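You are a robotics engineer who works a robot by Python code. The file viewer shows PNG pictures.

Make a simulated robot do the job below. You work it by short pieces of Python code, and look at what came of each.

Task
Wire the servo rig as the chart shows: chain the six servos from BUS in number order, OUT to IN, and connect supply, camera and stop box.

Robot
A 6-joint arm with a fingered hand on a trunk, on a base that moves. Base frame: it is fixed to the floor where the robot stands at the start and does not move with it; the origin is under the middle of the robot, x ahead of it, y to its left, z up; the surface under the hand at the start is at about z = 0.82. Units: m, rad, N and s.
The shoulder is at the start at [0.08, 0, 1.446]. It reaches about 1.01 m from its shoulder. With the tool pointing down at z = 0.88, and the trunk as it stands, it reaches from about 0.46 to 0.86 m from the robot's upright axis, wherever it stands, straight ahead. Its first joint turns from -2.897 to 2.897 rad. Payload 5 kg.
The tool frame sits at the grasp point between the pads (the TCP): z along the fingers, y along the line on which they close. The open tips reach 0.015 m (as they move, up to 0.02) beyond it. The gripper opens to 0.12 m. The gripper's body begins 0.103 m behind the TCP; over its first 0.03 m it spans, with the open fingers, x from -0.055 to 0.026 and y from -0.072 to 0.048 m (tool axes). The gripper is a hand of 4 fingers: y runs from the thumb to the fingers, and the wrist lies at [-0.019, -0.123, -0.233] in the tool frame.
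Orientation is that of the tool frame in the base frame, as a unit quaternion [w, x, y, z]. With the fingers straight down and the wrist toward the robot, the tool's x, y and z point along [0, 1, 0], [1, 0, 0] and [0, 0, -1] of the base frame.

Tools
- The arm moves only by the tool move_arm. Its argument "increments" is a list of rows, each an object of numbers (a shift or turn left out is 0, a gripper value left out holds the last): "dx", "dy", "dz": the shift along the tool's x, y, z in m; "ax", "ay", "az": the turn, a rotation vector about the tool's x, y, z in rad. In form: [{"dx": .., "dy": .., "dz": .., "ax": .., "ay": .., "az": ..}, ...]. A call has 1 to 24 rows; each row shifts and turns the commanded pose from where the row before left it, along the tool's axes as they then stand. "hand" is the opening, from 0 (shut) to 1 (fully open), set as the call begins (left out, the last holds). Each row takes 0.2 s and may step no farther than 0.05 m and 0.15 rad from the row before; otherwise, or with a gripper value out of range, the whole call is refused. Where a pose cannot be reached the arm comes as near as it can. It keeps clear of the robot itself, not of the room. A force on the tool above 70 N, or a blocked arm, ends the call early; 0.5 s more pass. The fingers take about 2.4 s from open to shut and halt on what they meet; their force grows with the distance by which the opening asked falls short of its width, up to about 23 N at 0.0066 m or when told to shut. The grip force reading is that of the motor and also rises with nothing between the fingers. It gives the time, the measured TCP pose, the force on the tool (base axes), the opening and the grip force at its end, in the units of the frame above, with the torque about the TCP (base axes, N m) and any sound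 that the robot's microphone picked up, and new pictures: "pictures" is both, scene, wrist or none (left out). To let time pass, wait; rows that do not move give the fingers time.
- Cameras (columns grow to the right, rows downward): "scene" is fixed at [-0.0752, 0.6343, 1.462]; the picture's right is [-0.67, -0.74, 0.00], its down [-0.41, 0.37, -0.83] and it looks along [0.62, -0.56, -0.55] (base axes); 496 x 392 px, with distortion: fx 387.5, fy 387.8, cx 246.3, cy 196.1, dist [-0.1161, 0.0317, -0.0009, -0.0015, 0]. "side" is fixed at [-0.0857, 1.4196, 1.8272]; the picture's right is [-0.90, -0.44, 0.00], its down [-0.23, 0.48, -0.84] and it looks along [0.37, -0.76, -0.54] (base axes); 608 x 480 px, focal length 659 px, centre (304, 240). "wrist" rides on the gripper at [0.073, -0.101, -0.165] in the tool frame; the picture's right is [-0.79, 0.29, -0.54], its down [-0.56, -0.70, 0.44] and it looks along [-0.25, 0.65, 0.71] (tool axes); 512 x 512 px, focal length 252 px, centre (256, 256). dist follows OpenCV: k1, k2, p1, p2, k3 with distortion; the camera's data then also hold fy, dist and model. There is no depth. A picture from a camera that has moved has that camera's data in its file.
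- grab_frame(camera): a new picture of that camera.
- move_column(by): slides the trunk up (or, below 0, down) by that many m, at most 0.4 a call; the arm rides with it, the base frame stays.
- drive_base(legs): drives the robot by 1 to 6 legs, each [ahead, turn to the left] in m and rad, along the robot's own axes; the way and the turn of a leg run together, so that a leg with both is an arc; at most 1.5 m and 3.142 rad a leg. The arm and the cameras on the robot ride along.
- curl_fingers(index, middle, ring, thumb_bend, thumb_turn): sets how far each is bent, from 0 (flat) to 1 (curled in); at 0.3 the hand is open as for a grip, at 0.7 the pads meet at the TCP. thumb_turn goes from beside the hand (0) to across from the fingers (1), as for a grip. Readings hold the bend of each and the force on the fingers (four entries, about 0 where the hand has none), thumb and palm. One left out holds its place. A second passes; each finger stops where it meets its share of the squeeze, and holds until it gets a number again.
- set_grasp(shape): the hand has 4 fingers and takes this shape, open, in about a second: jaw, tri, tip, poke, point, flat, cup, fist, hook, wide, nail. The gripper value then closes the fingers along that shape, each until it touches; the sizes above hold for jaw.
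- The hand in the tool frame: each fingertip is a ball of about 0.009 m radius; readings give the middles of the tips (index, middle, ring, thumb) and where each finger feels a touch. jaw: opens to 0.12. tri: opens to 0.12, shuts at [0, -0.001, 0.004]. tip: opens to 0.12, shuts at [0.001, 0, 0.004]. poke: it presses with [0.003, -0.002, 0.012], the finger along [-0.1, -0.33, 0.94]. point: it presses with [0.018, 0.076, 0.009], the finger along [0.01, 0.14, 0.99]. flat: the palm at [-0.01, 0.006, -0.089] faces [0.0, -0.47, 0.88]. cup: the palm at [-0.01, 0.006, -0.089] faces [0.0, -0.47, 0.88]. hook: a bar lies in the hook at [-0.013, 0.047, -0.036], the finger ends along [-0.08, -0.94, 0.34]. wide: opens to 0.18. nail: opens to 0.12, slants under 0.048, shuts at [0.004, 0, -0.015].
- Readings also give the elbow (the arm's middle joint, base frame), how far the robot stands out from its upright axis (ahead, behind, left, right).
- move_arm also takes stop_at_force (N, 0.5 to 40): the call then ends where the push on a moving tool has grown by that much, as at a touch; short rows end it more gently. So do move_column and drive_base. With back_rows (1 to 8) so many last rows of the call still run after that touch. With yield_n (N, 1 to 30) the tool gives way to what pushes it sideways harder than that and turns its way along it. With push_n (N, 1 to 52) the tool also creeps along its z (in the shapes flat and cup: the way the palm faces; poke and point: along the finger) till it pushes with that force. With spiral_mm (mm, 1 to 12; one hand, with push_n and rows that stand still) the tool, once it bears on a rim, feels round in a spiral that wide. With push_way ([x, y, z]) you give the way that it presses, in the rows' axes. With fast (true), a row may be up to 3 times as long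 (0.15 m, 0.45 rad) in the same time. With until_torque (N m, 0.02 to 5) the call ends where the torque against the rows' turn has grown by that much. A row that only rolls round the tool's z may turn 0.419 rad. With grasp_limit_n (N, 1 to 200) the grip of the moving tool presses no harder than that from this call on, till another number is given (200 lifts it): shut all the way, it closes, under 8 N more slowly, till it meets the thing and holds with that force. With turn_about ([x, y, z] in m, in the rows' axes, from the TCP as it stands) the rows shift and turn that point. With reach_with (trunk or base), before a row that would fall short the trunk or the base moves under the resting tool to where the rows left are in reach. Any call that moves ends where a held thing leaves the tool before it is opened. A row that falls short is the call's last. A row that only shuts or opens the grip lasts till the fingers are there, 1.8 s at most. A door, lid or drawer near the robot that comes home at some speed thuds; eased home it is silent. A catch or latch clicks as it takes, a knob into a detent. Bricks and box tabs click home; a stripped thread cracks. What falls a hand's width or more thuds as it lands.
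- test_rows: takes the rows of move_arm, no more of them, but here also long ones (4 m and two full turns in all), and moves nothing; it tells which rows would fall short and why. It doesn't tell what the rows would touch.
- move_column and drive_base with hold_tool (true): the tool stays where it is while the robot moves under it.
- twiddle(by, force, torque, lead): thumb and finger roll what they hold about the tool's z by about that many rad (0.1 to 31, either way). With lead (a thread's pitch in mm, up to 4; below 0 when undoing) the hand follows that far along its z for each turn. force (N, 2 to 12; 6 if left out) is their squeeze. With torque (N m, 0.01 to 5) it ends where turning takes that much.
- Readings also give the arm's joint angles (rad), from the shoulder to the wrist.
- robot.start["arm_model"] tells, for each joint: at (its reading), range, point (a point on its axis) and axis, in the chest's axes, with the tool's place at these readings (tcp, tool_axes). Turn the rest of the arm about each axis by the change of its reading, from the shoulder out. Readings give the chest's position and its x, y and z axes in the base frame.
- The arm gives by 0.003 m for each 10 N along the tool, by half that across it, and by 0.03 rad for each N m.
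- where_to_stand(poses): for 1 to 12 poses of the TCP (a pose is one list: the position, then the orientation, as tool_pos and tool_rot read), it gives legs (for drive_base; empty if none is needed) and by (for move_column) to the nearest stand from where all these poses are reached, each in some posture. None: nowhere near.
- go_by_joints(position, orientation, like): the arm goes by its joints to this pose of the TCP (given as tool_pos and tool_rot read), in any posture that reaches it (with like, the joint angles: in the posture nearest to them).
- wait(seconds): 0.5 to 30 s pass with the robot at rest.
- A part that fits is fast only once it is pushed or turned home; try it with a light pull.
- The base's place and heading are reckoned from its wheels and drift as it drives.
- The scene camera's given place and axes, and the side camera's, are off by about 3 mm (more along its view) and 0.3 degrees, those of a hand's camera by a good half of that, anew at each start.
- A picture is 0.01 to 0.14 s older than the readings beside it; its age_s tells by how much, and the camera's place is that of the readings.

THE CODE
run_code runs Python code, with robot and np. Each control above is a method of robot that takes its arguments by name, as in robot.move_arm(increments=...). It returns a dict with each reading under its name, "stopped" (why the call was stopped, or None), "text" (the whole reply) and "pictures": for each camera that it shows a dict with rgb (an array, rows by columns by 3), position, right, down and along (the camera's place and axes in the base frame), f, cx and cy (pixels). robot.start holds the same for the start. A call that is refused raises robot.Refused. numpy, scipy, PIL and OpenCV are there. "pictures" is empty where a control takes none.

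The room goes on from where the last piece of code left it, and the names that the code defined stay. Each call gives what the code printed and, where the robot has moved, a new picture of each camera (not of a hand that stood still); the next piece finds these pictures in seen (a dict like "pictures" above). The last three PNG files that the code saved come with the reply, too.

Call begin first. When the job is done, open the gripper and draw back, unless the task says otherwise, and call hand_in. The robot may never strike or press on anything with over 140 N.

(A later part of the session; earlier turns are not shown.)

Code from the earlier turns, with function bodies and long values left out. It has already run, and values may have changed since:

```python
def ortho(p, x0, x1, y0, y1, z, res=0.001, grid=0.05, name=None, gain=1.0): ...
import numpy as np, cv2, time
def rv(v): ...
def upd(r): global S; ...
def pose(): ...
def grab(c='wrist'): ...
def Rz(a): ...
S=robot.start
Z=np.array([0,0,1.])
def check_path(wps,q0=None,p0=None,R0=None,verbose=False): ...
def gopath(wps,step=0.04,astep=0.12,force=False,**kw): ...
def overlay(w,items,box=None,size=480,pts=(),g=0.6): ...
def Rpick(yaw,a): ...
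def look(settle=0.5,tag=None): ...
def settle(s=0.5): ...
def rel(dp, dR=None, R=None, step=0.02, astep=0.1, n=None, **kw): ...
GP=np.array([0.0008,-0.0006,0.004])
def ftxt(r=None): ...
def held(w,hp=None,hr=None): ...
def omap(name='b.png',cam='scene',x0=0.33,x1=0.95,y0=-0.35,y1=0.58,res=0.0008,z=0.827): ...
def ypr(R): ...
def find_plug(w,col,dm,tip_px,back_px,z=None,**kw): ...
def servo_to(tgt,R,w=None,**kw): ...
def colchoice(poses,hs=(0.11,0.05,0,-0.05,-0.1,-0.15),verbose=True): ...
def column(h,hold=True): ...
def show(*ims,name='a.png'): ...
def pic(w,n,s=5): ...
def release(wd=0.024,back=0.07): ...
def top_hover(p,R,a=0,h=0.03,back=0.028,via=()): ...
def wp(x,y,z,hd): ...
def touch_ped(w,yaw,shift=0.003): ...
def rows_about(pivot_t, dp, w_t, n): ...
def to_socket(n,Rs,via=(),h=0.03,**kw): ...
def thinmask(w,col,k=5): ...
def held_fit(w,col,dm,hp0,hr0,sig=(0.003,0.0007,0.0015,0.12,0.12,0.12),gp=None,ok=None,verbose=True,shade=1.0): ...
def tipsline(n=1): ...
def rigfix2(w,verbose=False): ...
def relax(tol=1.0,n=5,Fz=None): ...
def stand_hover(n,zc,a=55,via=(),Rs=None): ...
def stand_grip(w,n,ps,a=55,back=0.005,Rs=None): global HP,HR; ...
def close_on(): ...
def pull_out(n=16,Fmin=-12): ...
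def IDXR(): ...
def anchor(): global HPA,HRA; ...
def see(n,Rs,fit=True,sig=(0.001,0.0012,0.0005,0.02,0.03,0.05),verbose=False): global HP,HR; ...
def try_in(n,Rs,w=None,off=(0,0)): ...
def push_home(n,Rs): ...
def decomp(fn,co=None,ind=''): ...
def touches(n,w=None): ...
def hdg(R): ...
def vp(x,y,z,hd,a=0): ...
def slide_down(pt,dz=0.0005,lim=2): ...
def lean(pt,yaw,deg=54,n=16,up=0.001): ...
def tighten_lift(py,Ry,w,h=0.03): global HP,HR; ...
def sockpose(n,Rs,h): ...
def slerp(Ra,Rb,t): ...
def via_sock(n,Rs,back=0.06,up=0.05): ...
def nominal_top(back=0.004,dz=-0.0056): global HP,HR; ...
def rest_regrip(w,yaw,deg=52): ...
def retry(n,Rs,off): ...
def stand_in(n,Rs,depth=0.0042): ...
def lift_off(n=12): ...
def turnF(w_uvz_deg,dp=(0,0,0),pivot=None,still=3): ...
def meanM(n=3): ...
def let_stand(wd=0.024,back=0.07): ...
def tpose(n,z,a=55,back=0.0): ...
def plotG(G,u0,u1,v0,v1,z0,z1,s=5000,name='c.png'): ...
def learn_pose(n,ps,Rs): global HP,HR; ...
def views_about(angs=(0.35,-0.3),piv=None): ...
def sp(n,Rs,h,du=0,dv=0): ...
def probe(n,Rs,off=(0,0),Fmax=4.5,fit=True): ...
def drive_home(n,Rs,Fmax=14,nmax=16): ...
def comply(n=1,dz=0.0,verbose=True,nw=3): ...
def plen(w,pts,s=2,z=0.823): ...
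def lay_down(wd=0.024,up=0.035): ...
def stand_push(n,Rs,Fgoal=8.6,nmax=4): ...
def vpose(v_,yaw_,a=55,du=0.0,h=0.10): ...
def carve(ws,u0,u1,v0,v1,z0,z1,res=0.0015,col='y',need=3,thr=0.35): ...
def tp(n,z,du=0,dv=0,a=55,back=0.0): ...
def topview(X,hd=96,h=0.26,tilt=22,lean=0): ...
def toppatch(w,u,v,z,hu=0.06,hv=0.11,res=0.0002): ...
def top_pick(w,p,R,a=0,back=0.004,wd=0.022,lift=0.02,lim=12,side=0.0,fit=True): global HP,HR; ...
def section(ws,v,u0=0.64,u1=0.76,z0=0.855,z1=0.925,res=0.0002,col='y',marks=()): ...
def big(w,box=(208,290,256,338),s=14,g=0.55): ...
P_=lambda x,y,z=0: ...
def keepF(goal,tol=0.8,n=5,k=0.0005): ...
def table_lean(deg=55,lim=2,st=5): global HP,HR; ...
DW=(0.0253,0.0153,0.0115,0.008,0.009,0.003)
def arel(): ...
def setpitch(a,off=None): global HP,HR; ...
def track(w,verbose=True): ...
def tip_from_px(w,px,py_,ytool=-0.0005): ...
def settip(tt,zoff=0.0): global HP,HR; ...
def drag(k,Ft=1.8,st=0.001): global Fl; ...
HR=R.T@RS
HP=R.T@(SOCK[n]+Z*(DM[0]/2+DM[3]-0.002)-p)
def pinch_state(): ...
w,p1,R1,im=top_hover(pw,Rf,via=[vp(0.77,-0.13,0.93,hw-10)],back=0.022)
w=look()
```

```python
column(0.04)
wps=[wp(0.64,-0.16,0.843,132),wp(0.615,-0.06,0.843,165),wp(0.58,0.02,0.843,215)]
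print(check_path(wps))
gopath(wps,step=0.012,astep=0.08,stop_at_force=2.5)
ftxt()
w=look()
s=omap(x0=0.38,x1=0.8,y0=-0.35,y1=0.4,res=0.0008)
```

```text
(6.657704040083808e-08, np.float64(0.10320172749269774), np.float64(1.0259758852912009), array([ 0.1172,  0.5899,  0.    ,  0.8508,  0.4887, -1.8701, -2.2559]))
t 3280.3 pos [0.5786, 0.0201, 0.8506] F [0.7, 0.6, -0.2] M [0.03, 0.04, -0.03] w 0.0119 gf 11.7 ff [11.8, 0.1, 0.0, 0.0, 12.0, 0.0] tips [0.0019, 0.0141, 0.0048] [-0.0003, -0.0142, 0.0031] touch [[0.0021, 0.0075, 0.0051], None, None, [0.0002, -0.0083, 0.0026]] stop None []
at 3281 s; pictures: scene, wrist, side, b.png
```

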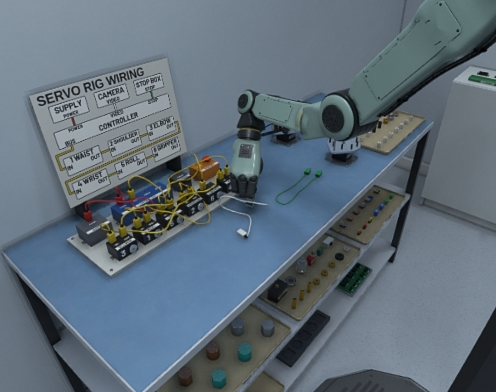

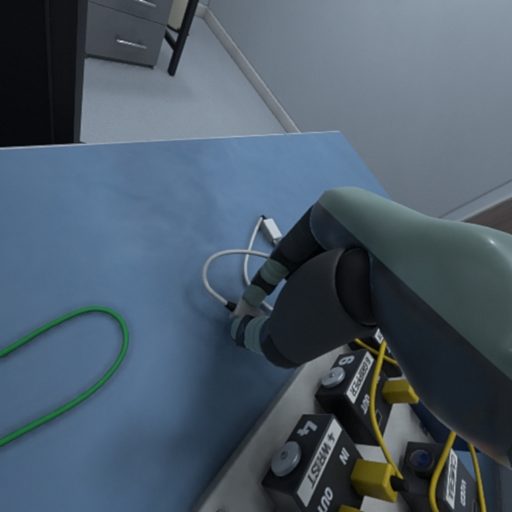

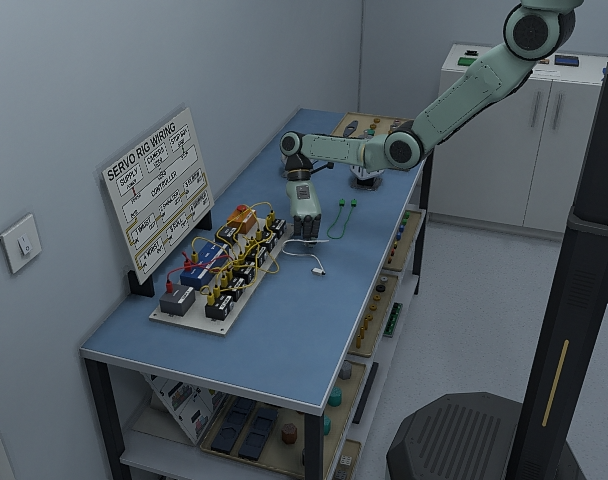

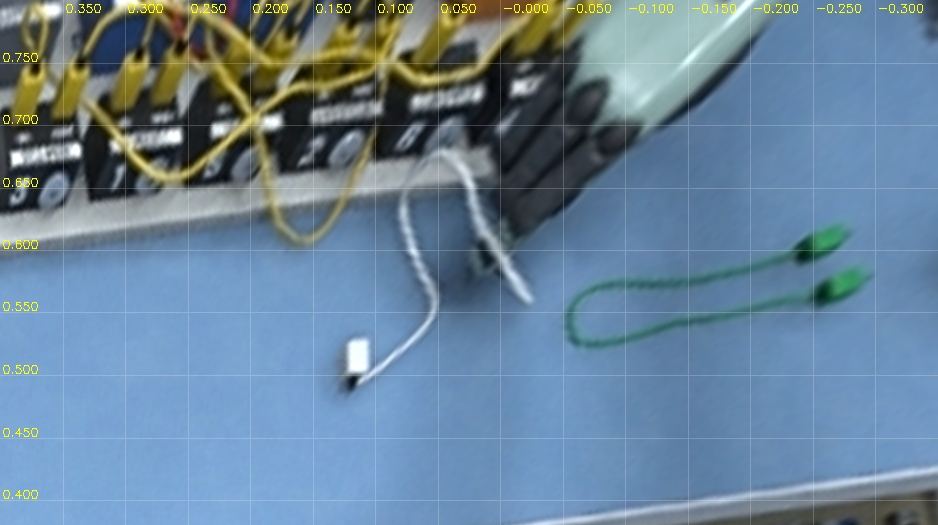

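```python
sd=grab('side')
show(big(s,(205,175,285,255),6),big(sd,(265,215,345,295),6),big(w,(190,200,310,340),3.4))
```

```text
at 3281 s; pictures: a.png
```

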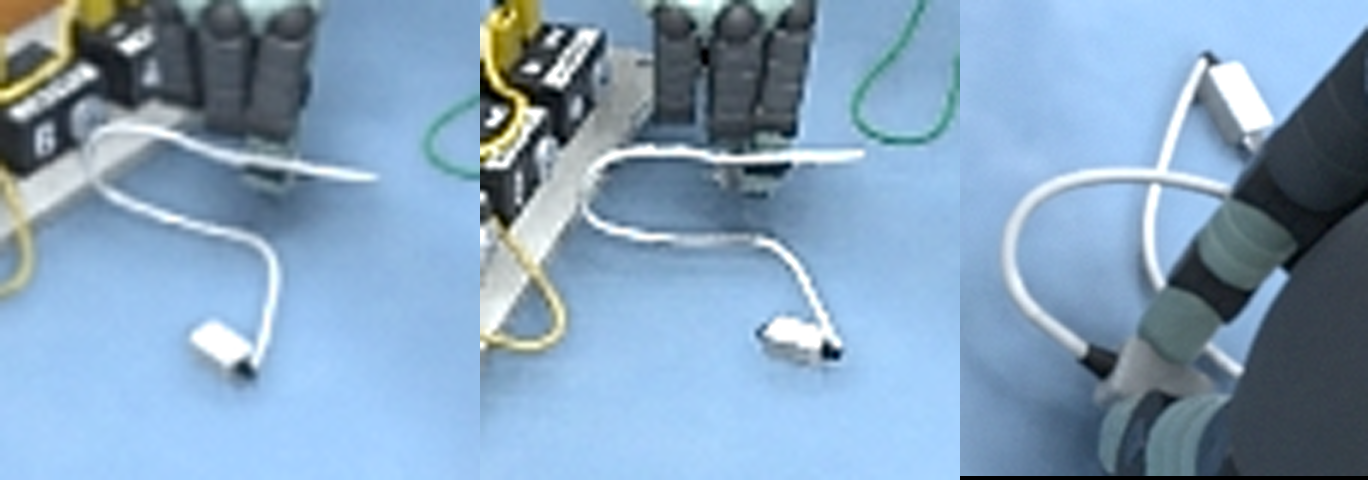

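```python
gopath([wp(0.60,-0.025,0.838,208)],step=0.008,astep=0.08,stop_at_force=2.5)
c,Rp=lay_down(up=0.07)
print(c,ypr(Rp))
w=look()
s=omap(x0=0.38,x1=0.8,y0=-0.35,y1=0.4,res=0.0008)
```

```text
[ 0.6001 -0.0262  0.8266] [-151.6529    0.0322   -0.3223]
at 3290 s; pictures: scene, wrist, side, b.png
```

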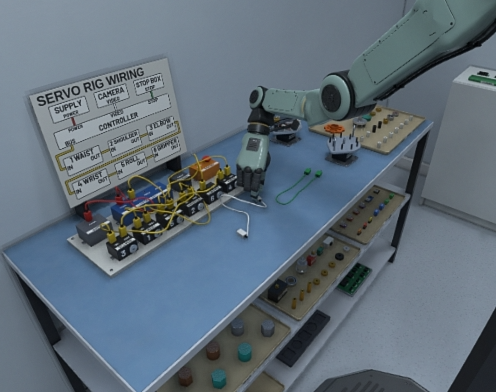

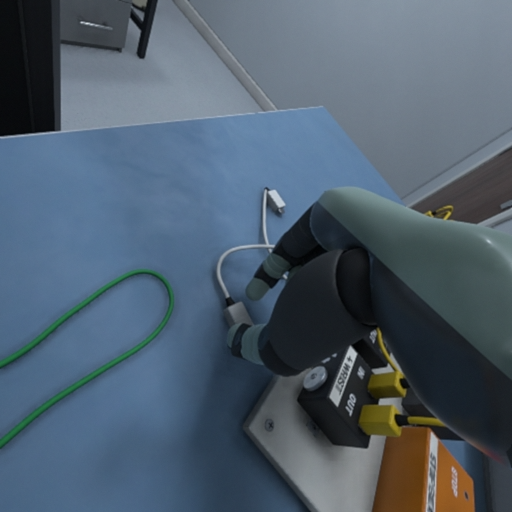

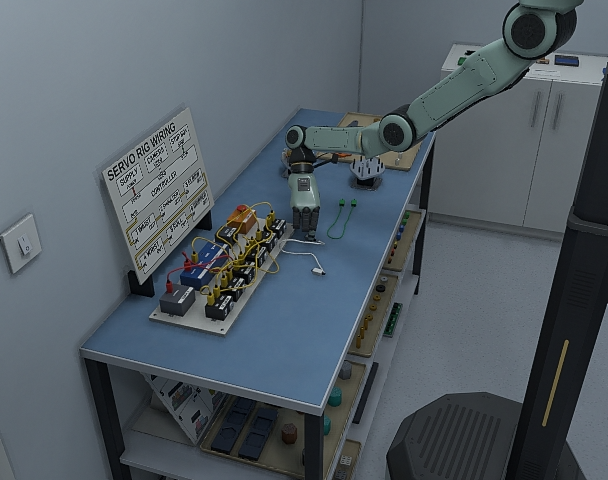

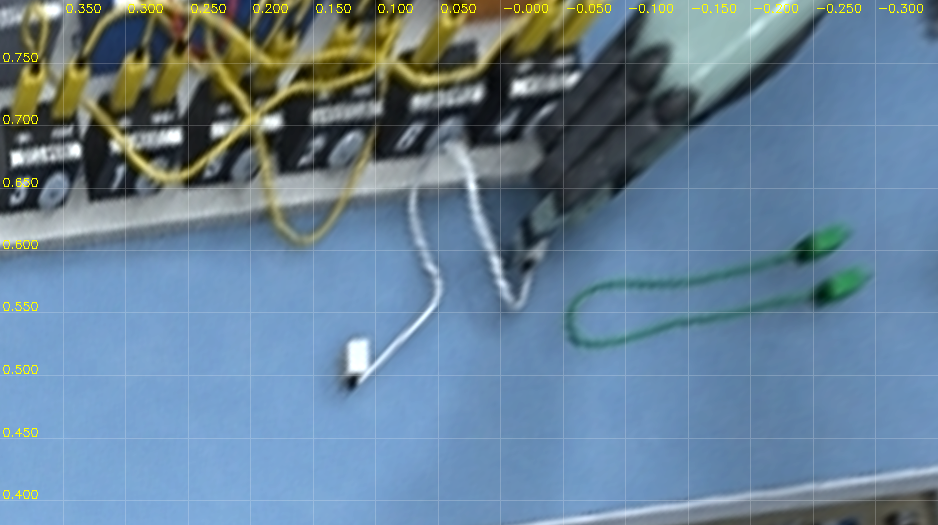

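```python
ftxt(); print(S['text'][:600])
sd=grab('side')
show(big(s,(205,165,285,245),6),big(sd,(265,205,345,285),6),big(w,(190,220,310,360),3.4))
```

```text
t 3290.3 pos [0.6006, -0.0252, 0.8471] F [0.46, -0.52, 0.22] M [0.02, 0.0, 0.0] w 0.0255 gf 0.1 ff [0.0, 0.1, 0.0, 0.0, 0.1, 0.1] tips [0.001, 0.0208, 0.0049] [-0.0003, -0.0217, 0.0032] touch None stop None []
time: 3290.3
tool_pos: [0.6006, -0.0252, 0.8471]
tool_rot: [-0.002, -0.245, 0.969, 0.003]
contact_force: [-0.6, 0.6, 0.1]
mean force: [0.46, -0.52, 0.22]
moment: [0.02, 0.0, 0.0]
gripper_width: 0.0255
gripper_force: 0.1
shape: tip
bend: [0.61, 0.93, 0.95, 0.62, 1.0]
finger forces: [0.0, 0.1, 0.0, 0.0, 0.1, 0.1]
fingertips: [[0.001, 0.0208, 0.0049], [-0.0127, -0.005, -0.0557], [-0.0335, -0.0083, -0.065], [-0.0003, -0.0217, 0.0032]]
joint angles: [0.206, 0.681, 0.0, 0.665, 0.492, -1.777, -2.278]
elbow: [0.363, -0.0572, 1.1921]
trunk travel left (down, up): [-0.765, 0.075]
robot x, y, heading: [0
at 3290 s; pictures: a.png
```

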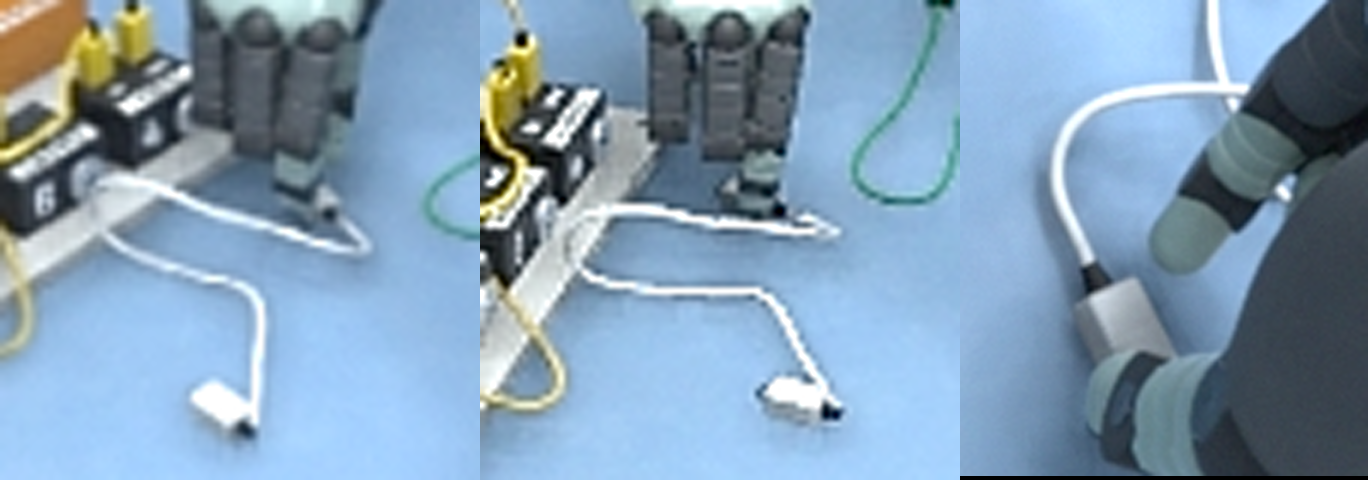

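```python
print(S['text'][600:1500])
p,R=pose()
print(robot.test_rows(increments=[dict(dz=-0.02)]*3)['text'])
```

```text
.0026, -0.0001, -0.0]
stands out: [0.734, 0.296, 0.338, 0.338]
chest position: [0.0002, -0.0011, 1.4856]
chest axes: [[1.0, 0.0, -0.0002], [0.0, 1.0, 0.0001], [0.0002, -0.0001, 1.0]]
every row is in reach
fingertips at the last pose, as now bent (base frame): [[0.588, -0.007, 0.902], [0.612, -0.024, 0.963], [0.632, -0.017, 0.972], [0.61, -0.045, 0.904]]
at 3290 s; pictures: scene, wrist, side
```

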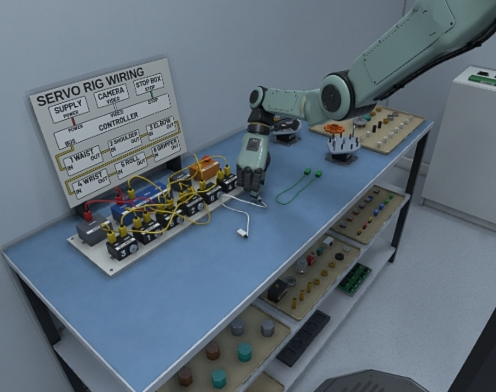

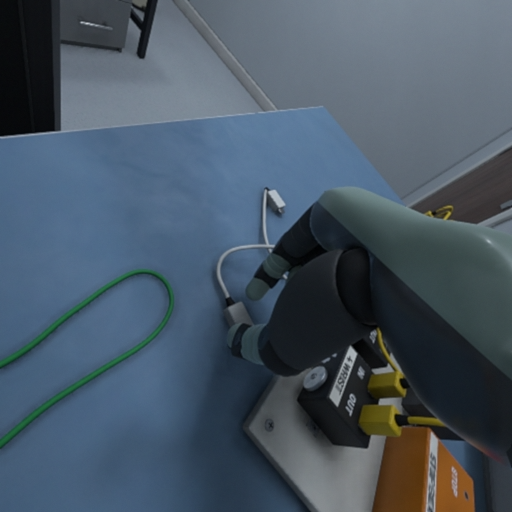

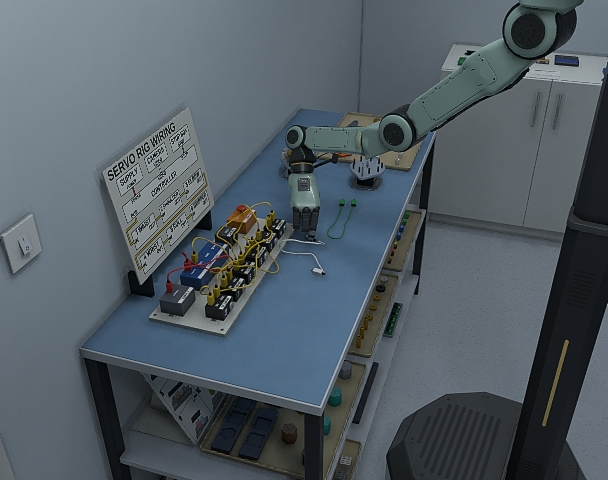

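```python
r=rel([0,0,0.075],step=0.01); print(r['stopped']); ftxt()
wps=[vp(0.58,-0.03,0.93,150),vp(0.57,-0.04,0.93,90),vp(0.56,-0.04,0.91,25)]
print(check_path(wps))
gopath(wps,step=0.03,astep=0.14)
w=look()
ortho(w,0.44,0.74,-0.16,0.2,0.827,0.0004,name='b.png',gain=1.3)
```

```text
None
t 3292.4 pos [0.6003, -0.0242, 0.9206] F [-0.8, -0.3, 0.9] M [0.0, -0.01, 0.02] w 0.0255 gf 0.1 ff [0.0, 0.1, 0.1, 0.0, 0.0, 0.0] tips [0.001, 0.0208, 0.0049] [-0.0003, -0.0217, 0.0032] touch None stop None []
(2.8846559402071914e-08, np.float64(0.18394581056568757), np.float64(1.0781714673837484), array([-0.1534,  0.0986,  0.    ,  1.7698, -0.6181, -1.6444,  1.1694]))
at 3299 s; pictures: scene, wrist, side, b.png
```

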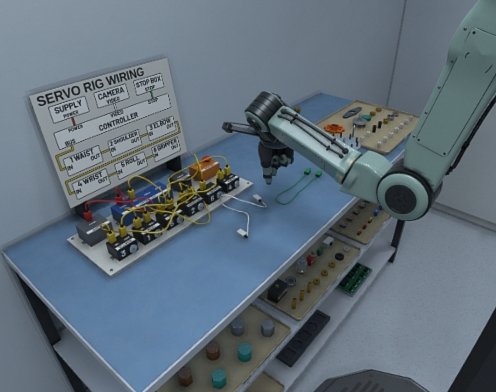

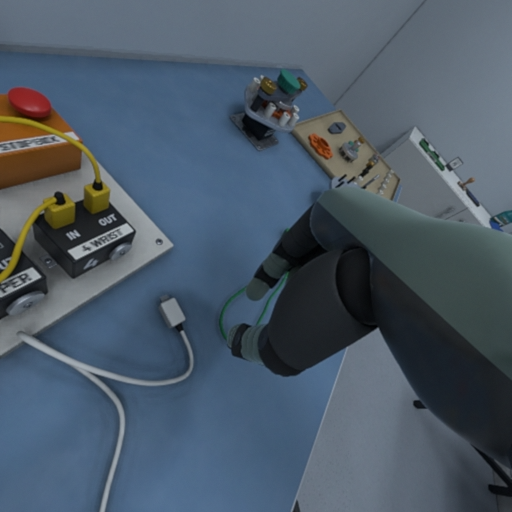

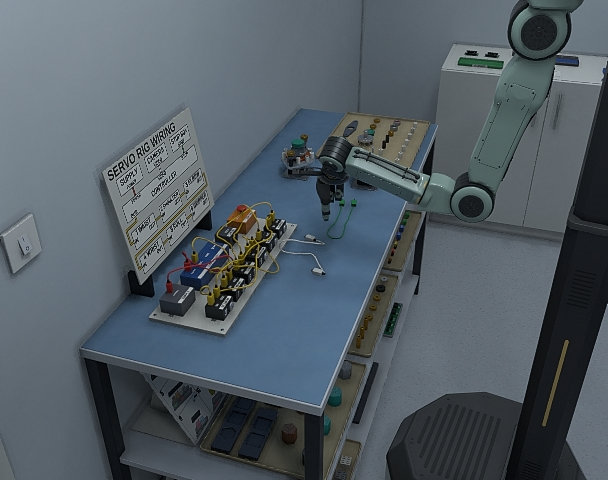

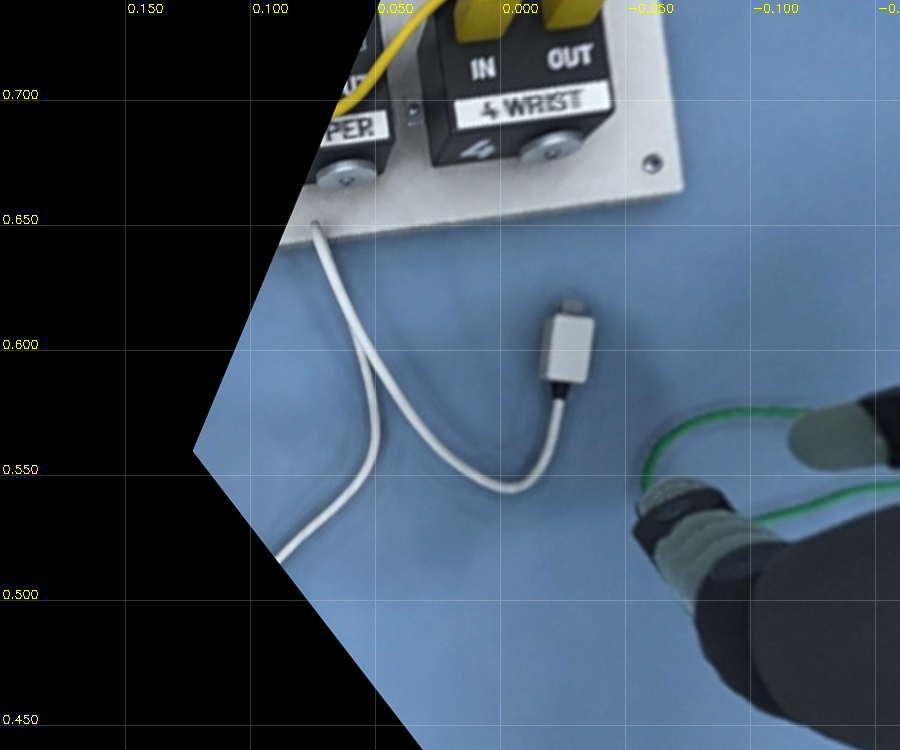

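```python
COL='w'; DM=DW
pw,Rw,c=find_plug(w,'w',DW,(164,296),(179,324)); print(pw,ypr(Rw),c)
column(0.08)
w,p1,R1,im=top_hover(pw,Rw,via=[vp(0.565,-0.03,0.89,5)])
show(im,w['rgb'])
```

```text
[ 0.6004 -0.0266  0.8267] [-8.9174 -0.      0.    ] 35.67890363878946
plug [ 0.6006 -0.0269  0.8267] [-6.6 -0.   0. ] moved 0.4 cost 108
at 3303 s; pictures: scene, wrist, side, a.png
```

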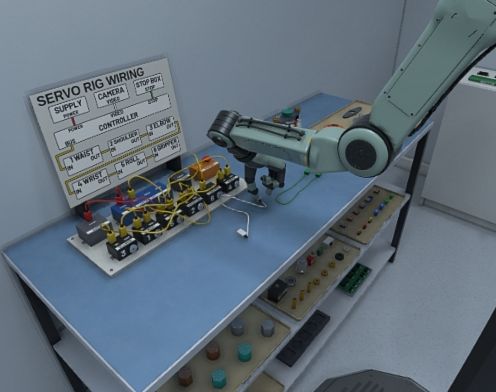

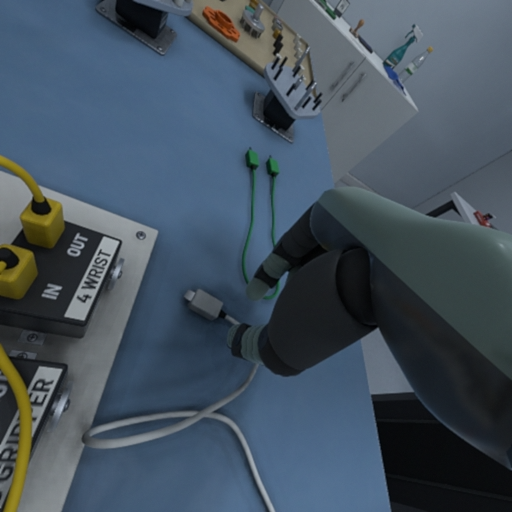

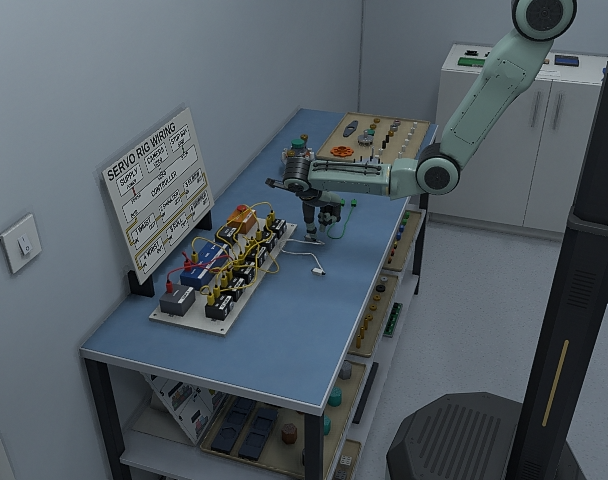

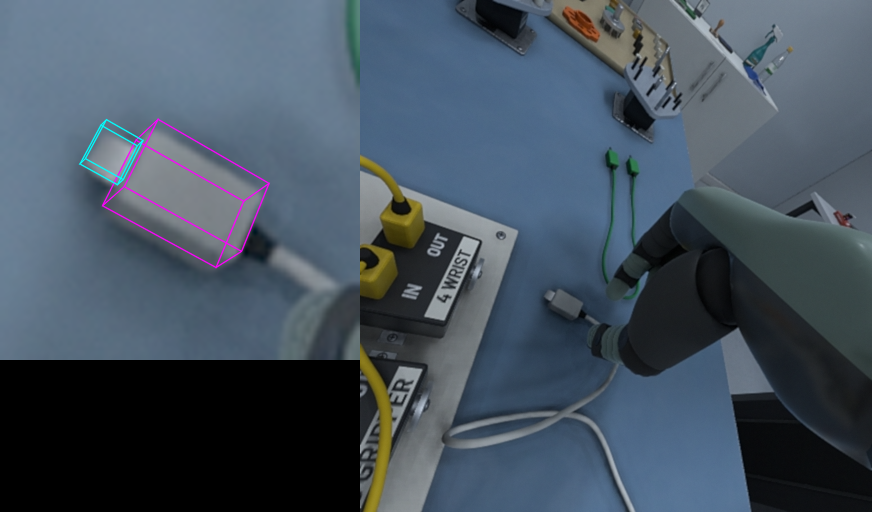

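```python
w,im=top_pick(w,p1,R1,back=0.005,fit=False,lift=0.025)
gopath([wp(0.62,-0.06,0.856,20),wp(0.645,-0.085,0.858,53)],step=0.012,astep=0.1,stop_at_force=2.5)
w=look()
im2=ortho(w,0.63,0.70,-0.10,-0.03,0.8337,0.00014,grid=0.01,gain=1.3)
show(im,im2)
```

```text
plug centre from pinch [ 5.1 -1.  -5. ] pinch height 10.7 ff [0.6, 0.1, 0.0, 0.0, 1.4, 0.1]
t 3316.0 pos [0.5933, -0.0241, 0.8587] F [0.14, 0.53, -0.02] M [0.01, 0.02, -0.02] w 0.0122 gf 11.8 ff [10.5, 0.1, 0.0, 0.1, 10.4, 0.0] tips [0.0036, 0.0153, 0.0056] [0.0009, -0.0142, 0.0023] touch [[0.0024, 0.0092, 0.005], None, None, [0.0014, -0.0066, 0.003]] stop None []
at 3320 s; pictures: scene, wrist, side, a.png
```

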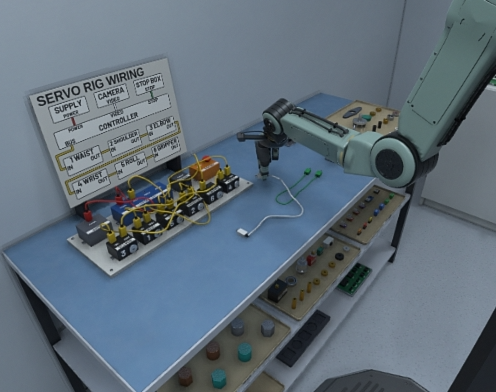

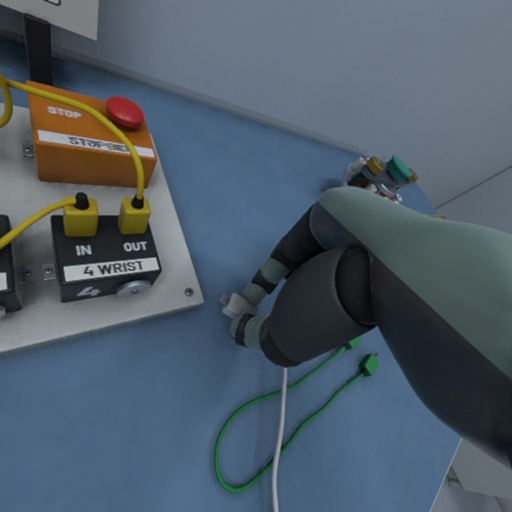

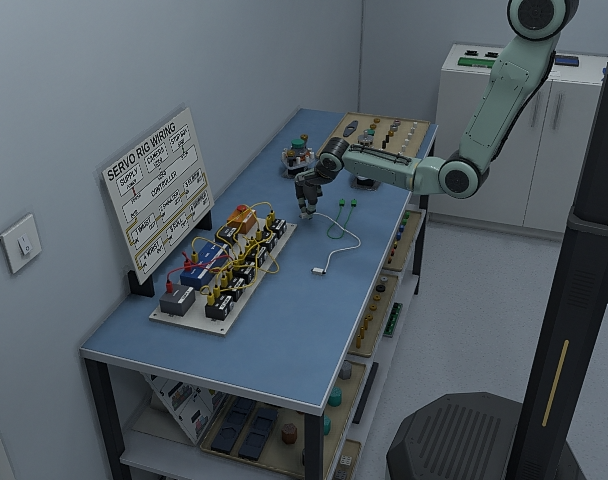

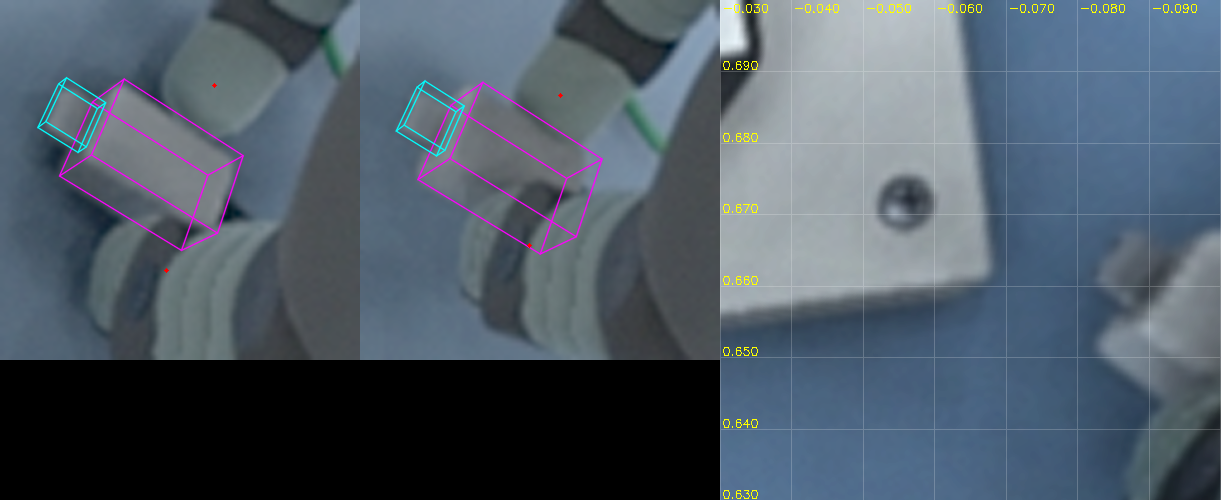

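```python
CORNER=np.array([0.6615,-0.0682,0.8337])
def touch_at(w,pt,yaw):
    Rt=Rz(yaw)@HR.T
    servo_to(pt+Z*0.010-Rt@HP,Rt,w,step=0.008); w=look()
    servo_to(pt+Z*0.004-Rt@HP,Rt,w,step=0.006); settle()
    rel((0,0,-0.009),step=0.001,stop_at_force=2); w=look()
    print('set down at',((held(w)[0]-pt)*1000).round(1),S['finger forces'])
    return w
yaw=np.radians(52.7); d_=Rz(yaw)[:,0]
off=HR.T@(HP-GP); print(off)
# the fingertips' middle lies a little to the index side of GP
ft=np.array(S['fingertips']); print((ft[0]+ft[3])/2-GP)
pt=CORNER+d_*(0.004+off[0]-0.001)+Z*0.00575
w=touch_at(w,pt,yaw); ftxt()
im1=overlay(w,[held(w)+(DM,)],(205,275,285,355),size=400)
show(im1,w['rgb'])
```

```text
[ 0.0051 -0.0003 -0.005 ]
[-0.0001  0.001  -0.0004]
set down at [ 0.4  0.8 -1.3] [11.0, 0.0, 0.1, 0.0, 10.8, 0.0]
t 3326.1 pos [0.663, -0.0661, 0.8474] F [0.2, -0.13, 0.83] M [-0.03, 0.0, 0.0] w 0.0125 gf 11.9 ff [11.0, 0.0, 0.1, 0.0, 10.8, 0.0] tips [0.0016, 0.015, 0.0043] [-0.0002, -0.0141, 0.0029] touch [[0.0016, 0.0094, 0.0049], None, None, [0.0005, -0.0069, 0.0032]] stop None []
at 3326 s; pictures: scene, wrist, side, a.png
```

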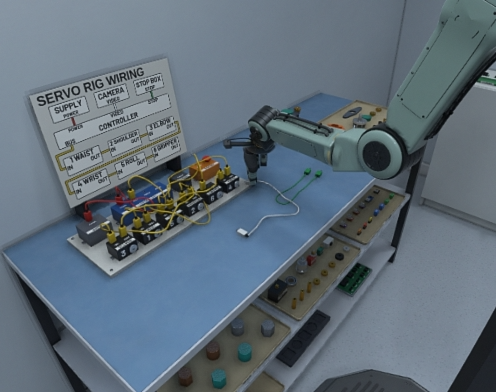

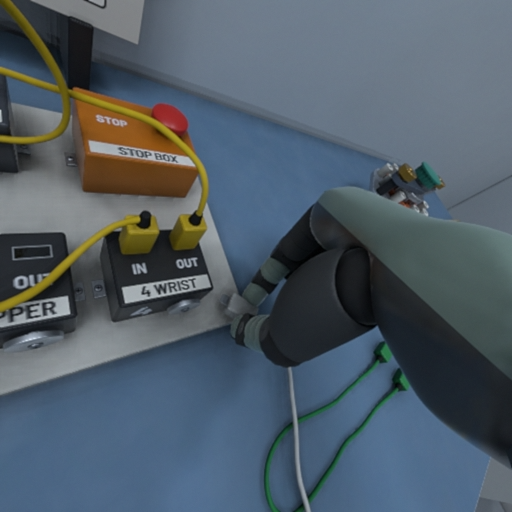

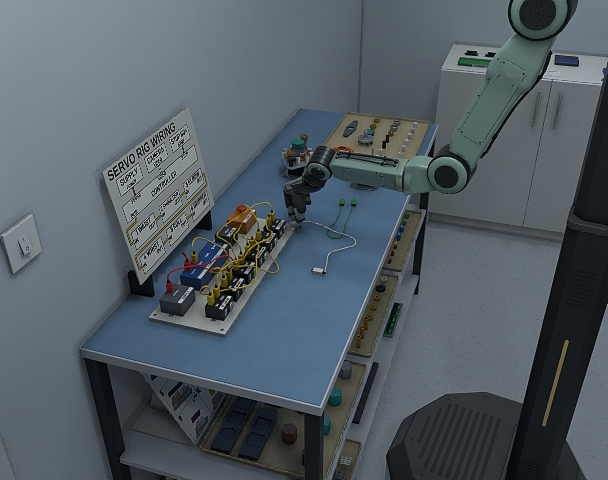

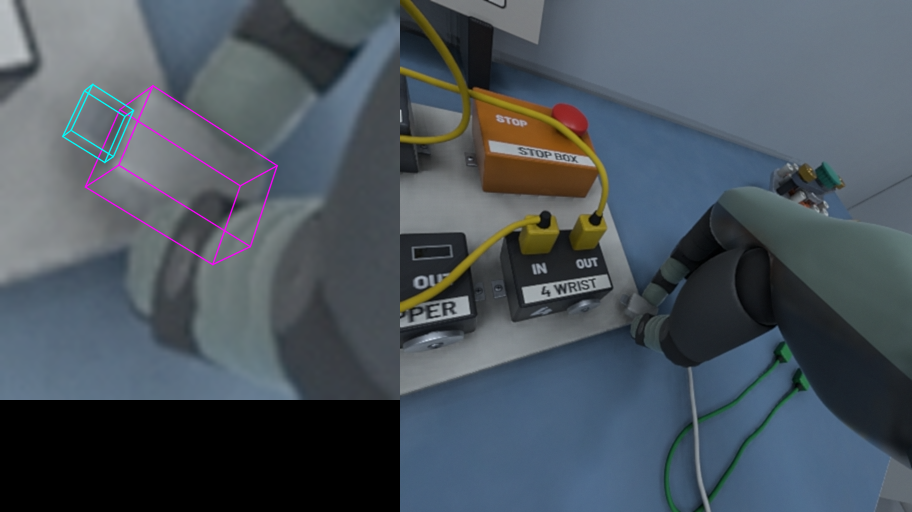

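```python
i0=big(w,(205,275,285,355),6)
slide_down(pt)
w=look(); ftxt()
show(i0,big(w,(205,275,285,355),6),overlay(w,[(pt,Rz(yaw),DM)],(205,275,285,355),size=400))
```

```text
slide 1.4/3.9 1.7/3.0 1.7/1.6 2.4/1.2 pinch over centre -0.6 [2.6, 0.0, 0.0, 0.1, 2.2, 0.0]
t 3331.4 pos [0.6632, -0.0661, 0.8428] F [-0.28, -0.06, 1.61] M [-0.05, 0.03, 0.02] w 0.0122 gf 1.9 ff [2.5, 0.0, 0.0, 0.0, 2.2, 0.0] tips [0.003, 0.0159, 0.0052] [-0.0002, -0.0155, 0.0031] touch [[0.0023, 0.0104, 0.0058], None, None, [-0.0003, -0.0072, 0.0029]] stop None []
at 3331 s; pictures: scene, wrist, side, a.png
```

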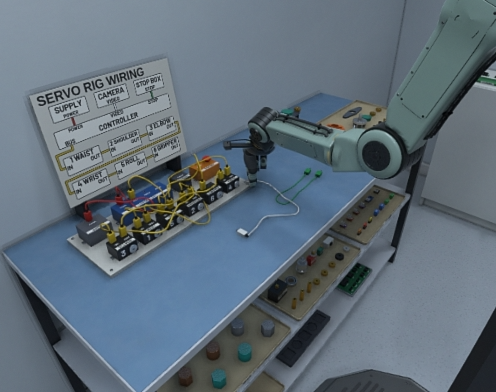

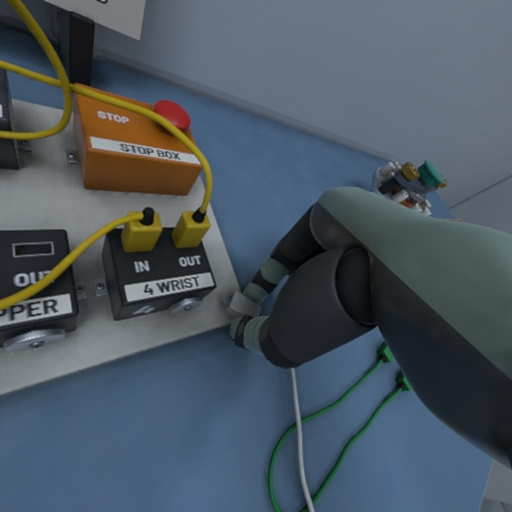

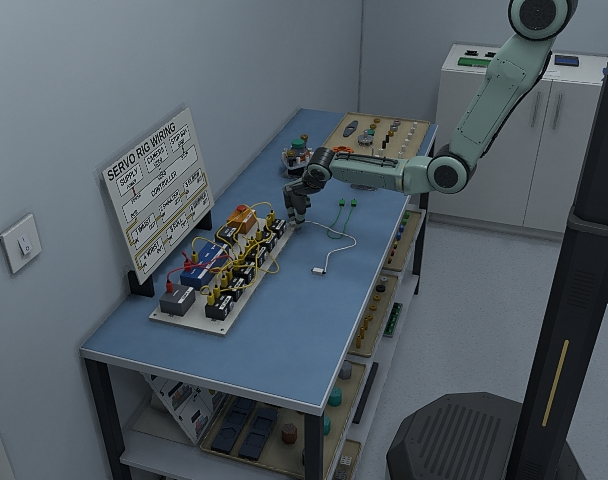

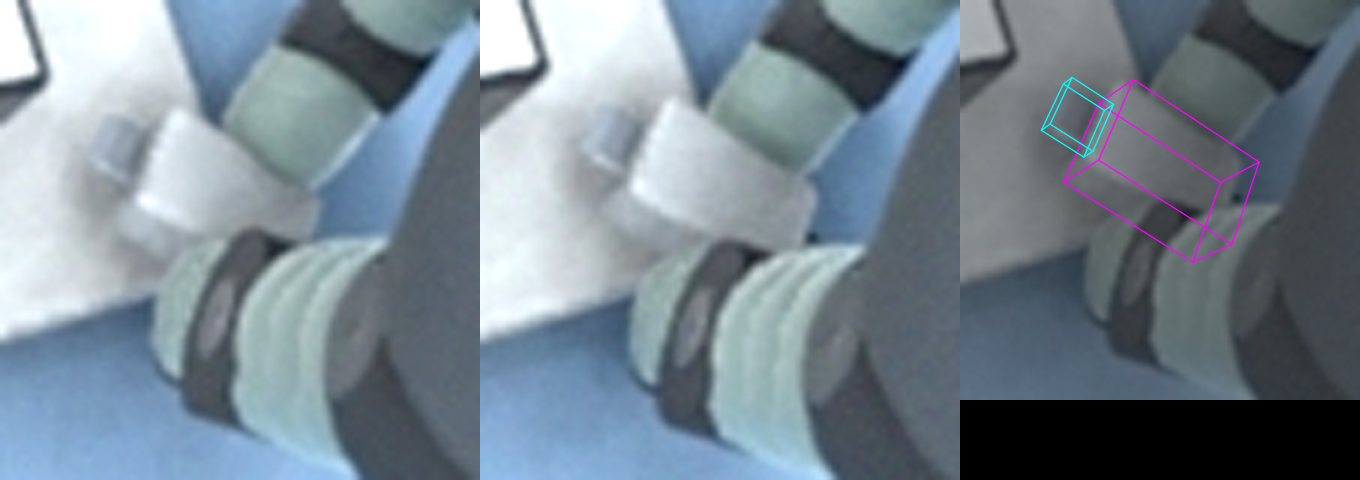

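```python
def lean2(deg,up,n=8):
    p,R=pose(); Rb=R@rv([0,np.radians(deg),0]); c=p+R@GP
    ck=check_path([(c-Rb@GP,Rb)])
    if ck[0]>0.002 or ck[2]<0.93: print('LEAN not reachable',ck); return None
    upd(robot.move_arm(increments=rows_about(GP,[0,0,up],[0,np.radians(deg),0],n)+[{}]*2))
    w=look(); ftxt(); return w
ims=[]
for k in range(2):
    w=lean2(27,0.0005)
    ims+= [big(w,(205,275,285,355),4.5),overlay(w,[(pt,Rz(yaw),DM)],(205,275,285,355),size=360)]
show(*ims)
```

```text
t 3334.0 pos [0.6622, -0.0678, 0.8419] F [-0.25, -0.05, 0.76] M [0.03, 0.0, 0.0] w 0.0122 gf 1.7 ff [1.9, 0.0, 0.1, 0.0, 1.9, 0.0] tips [0.0012, 0.0177, 0.0046] [0.0013, -0.0154, 0.0027] touch [[0.0011, 0.0085, 0.0056], None, None, [0.0007, -0.0069, 0.0032]] stop None []
LEAN not reachable (8.841043068367298e-09, np.float64(0.3267249382743068), np.float64(0.9280811425026438), array([ 0.4032,  0.1432,  0.    ,  1.0367,  1.2708, -0.5321, -0.3587]))
Traceback (most recent call last):
  File "code372", line 10, in <module>
    ims+= [big(w,(205,275,285,355),4.5),overlay(w,[(pt,Rz(yaw),DM)],(205,275,285,355),size=360)]
           ~~~^^^^^^^^^^^^^^^^^^^^^^^^^
  File "code221", line 4, in big
    c=w['rgb'][box[1]:box[3],box[0]:box[2]].astype(np.float32)/255
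      ~^^^^^^^
TypeError: 'NoneType' object is not subscriptable
at 3334 s; pictures: scene, wrist, side
```

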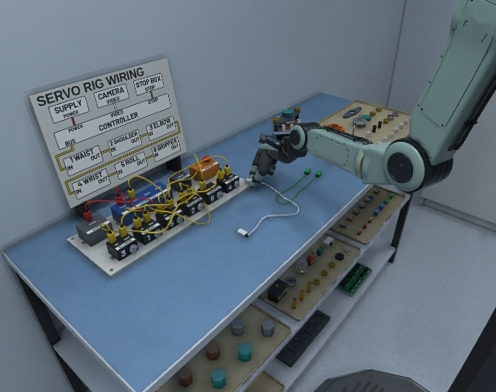

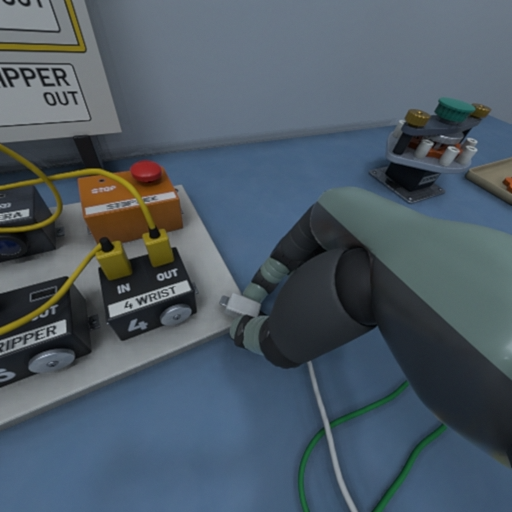

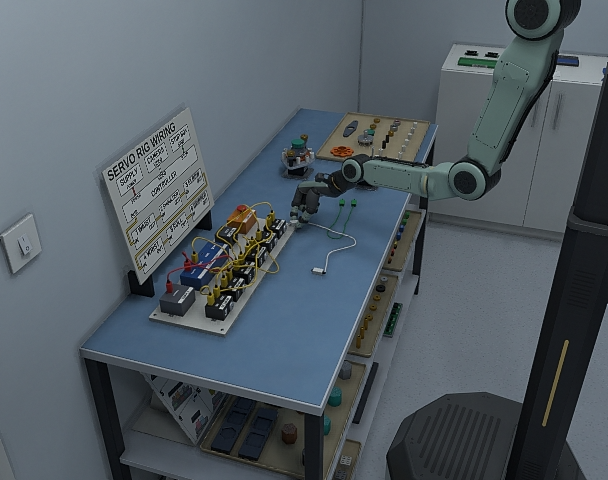

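```python
w=lean2(25,0.0005)
ims=ims[:2]+[big(w,(205,275,285,355),4.5),overlay(w,[(pt,Rz(yaw),DM)],(205,275,285,355),size=360)]
show(*ims)
```

```text
t 3337.0 pos [0.6623, -0.0682, 0.8417] F [-0.25, -0.32, 0.57] M [0.03, -0.02, 0.01] w 0.0131 gf 2.2 ff [2.1, 0.0, 0.0, 0.1, 2.2, 0.0] tips [0.0019, 0.0172, 0.0049] [0.0003, -0.0161, 0.004] touch [[0.0006, 0.0091, 0.005], None, None, [0.0006, -0.007, 0.0029]] stop None []
at 3337 s; pictures: scene, wrist, side, a.png
```

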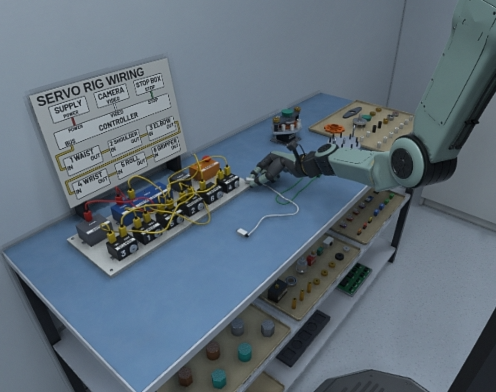

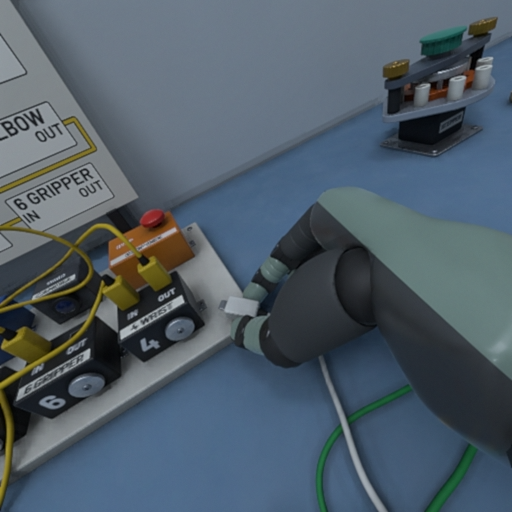

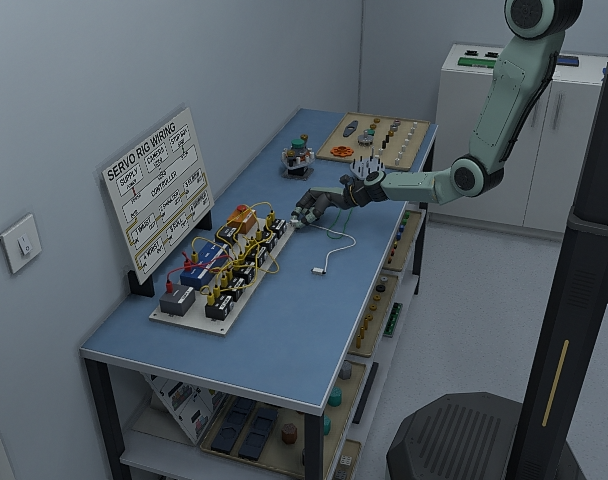

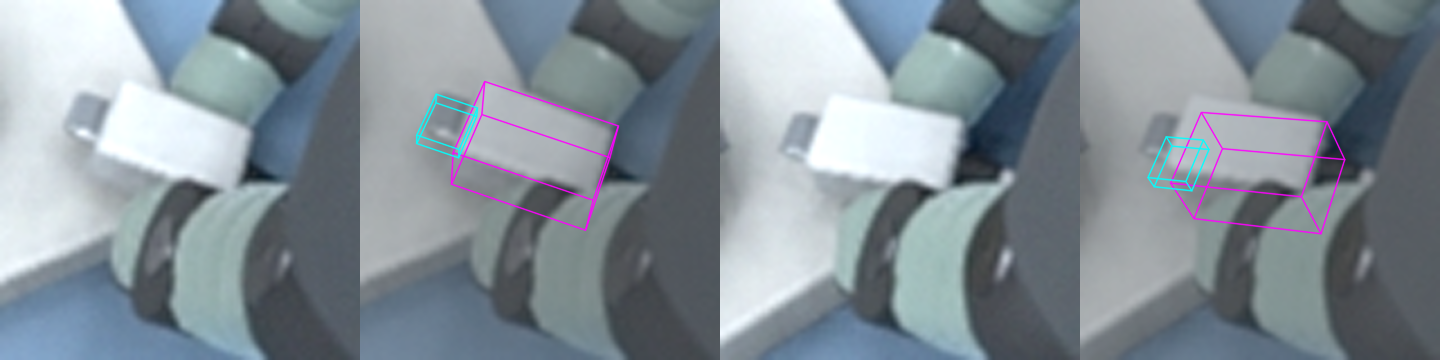

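```python
def bigg(w,box,s,grid=5):
    im=big(w,box,s).copy()
    for x in range(int(np.ceil(box[0]/grid))*grid,box[2],grid):
        c=int((x-box[0]+0.5)*s); cv2.line(im,(c,0),(c,10),(255,0,0),1)
        if x%10==0: cv2.putText(im,str(x),(c-12,24),0,0.45,(255,0,0),1)
    for y in range(int(np.ceil(box[1]/grid))*grid,box[3],grid):
        c=int((y-box[1]+0.5)*s); cv2.line(im,(0,c),(10,c),(255,0,0),1)
        if y%10==0: cv2.putText(im,str(y),(12,c+4),0,0.45,(255,0,0),1)
    return im
show(bigg(w,(210,285,280,335),16))
```

```text
at 3337 s; pictures: a.png
```

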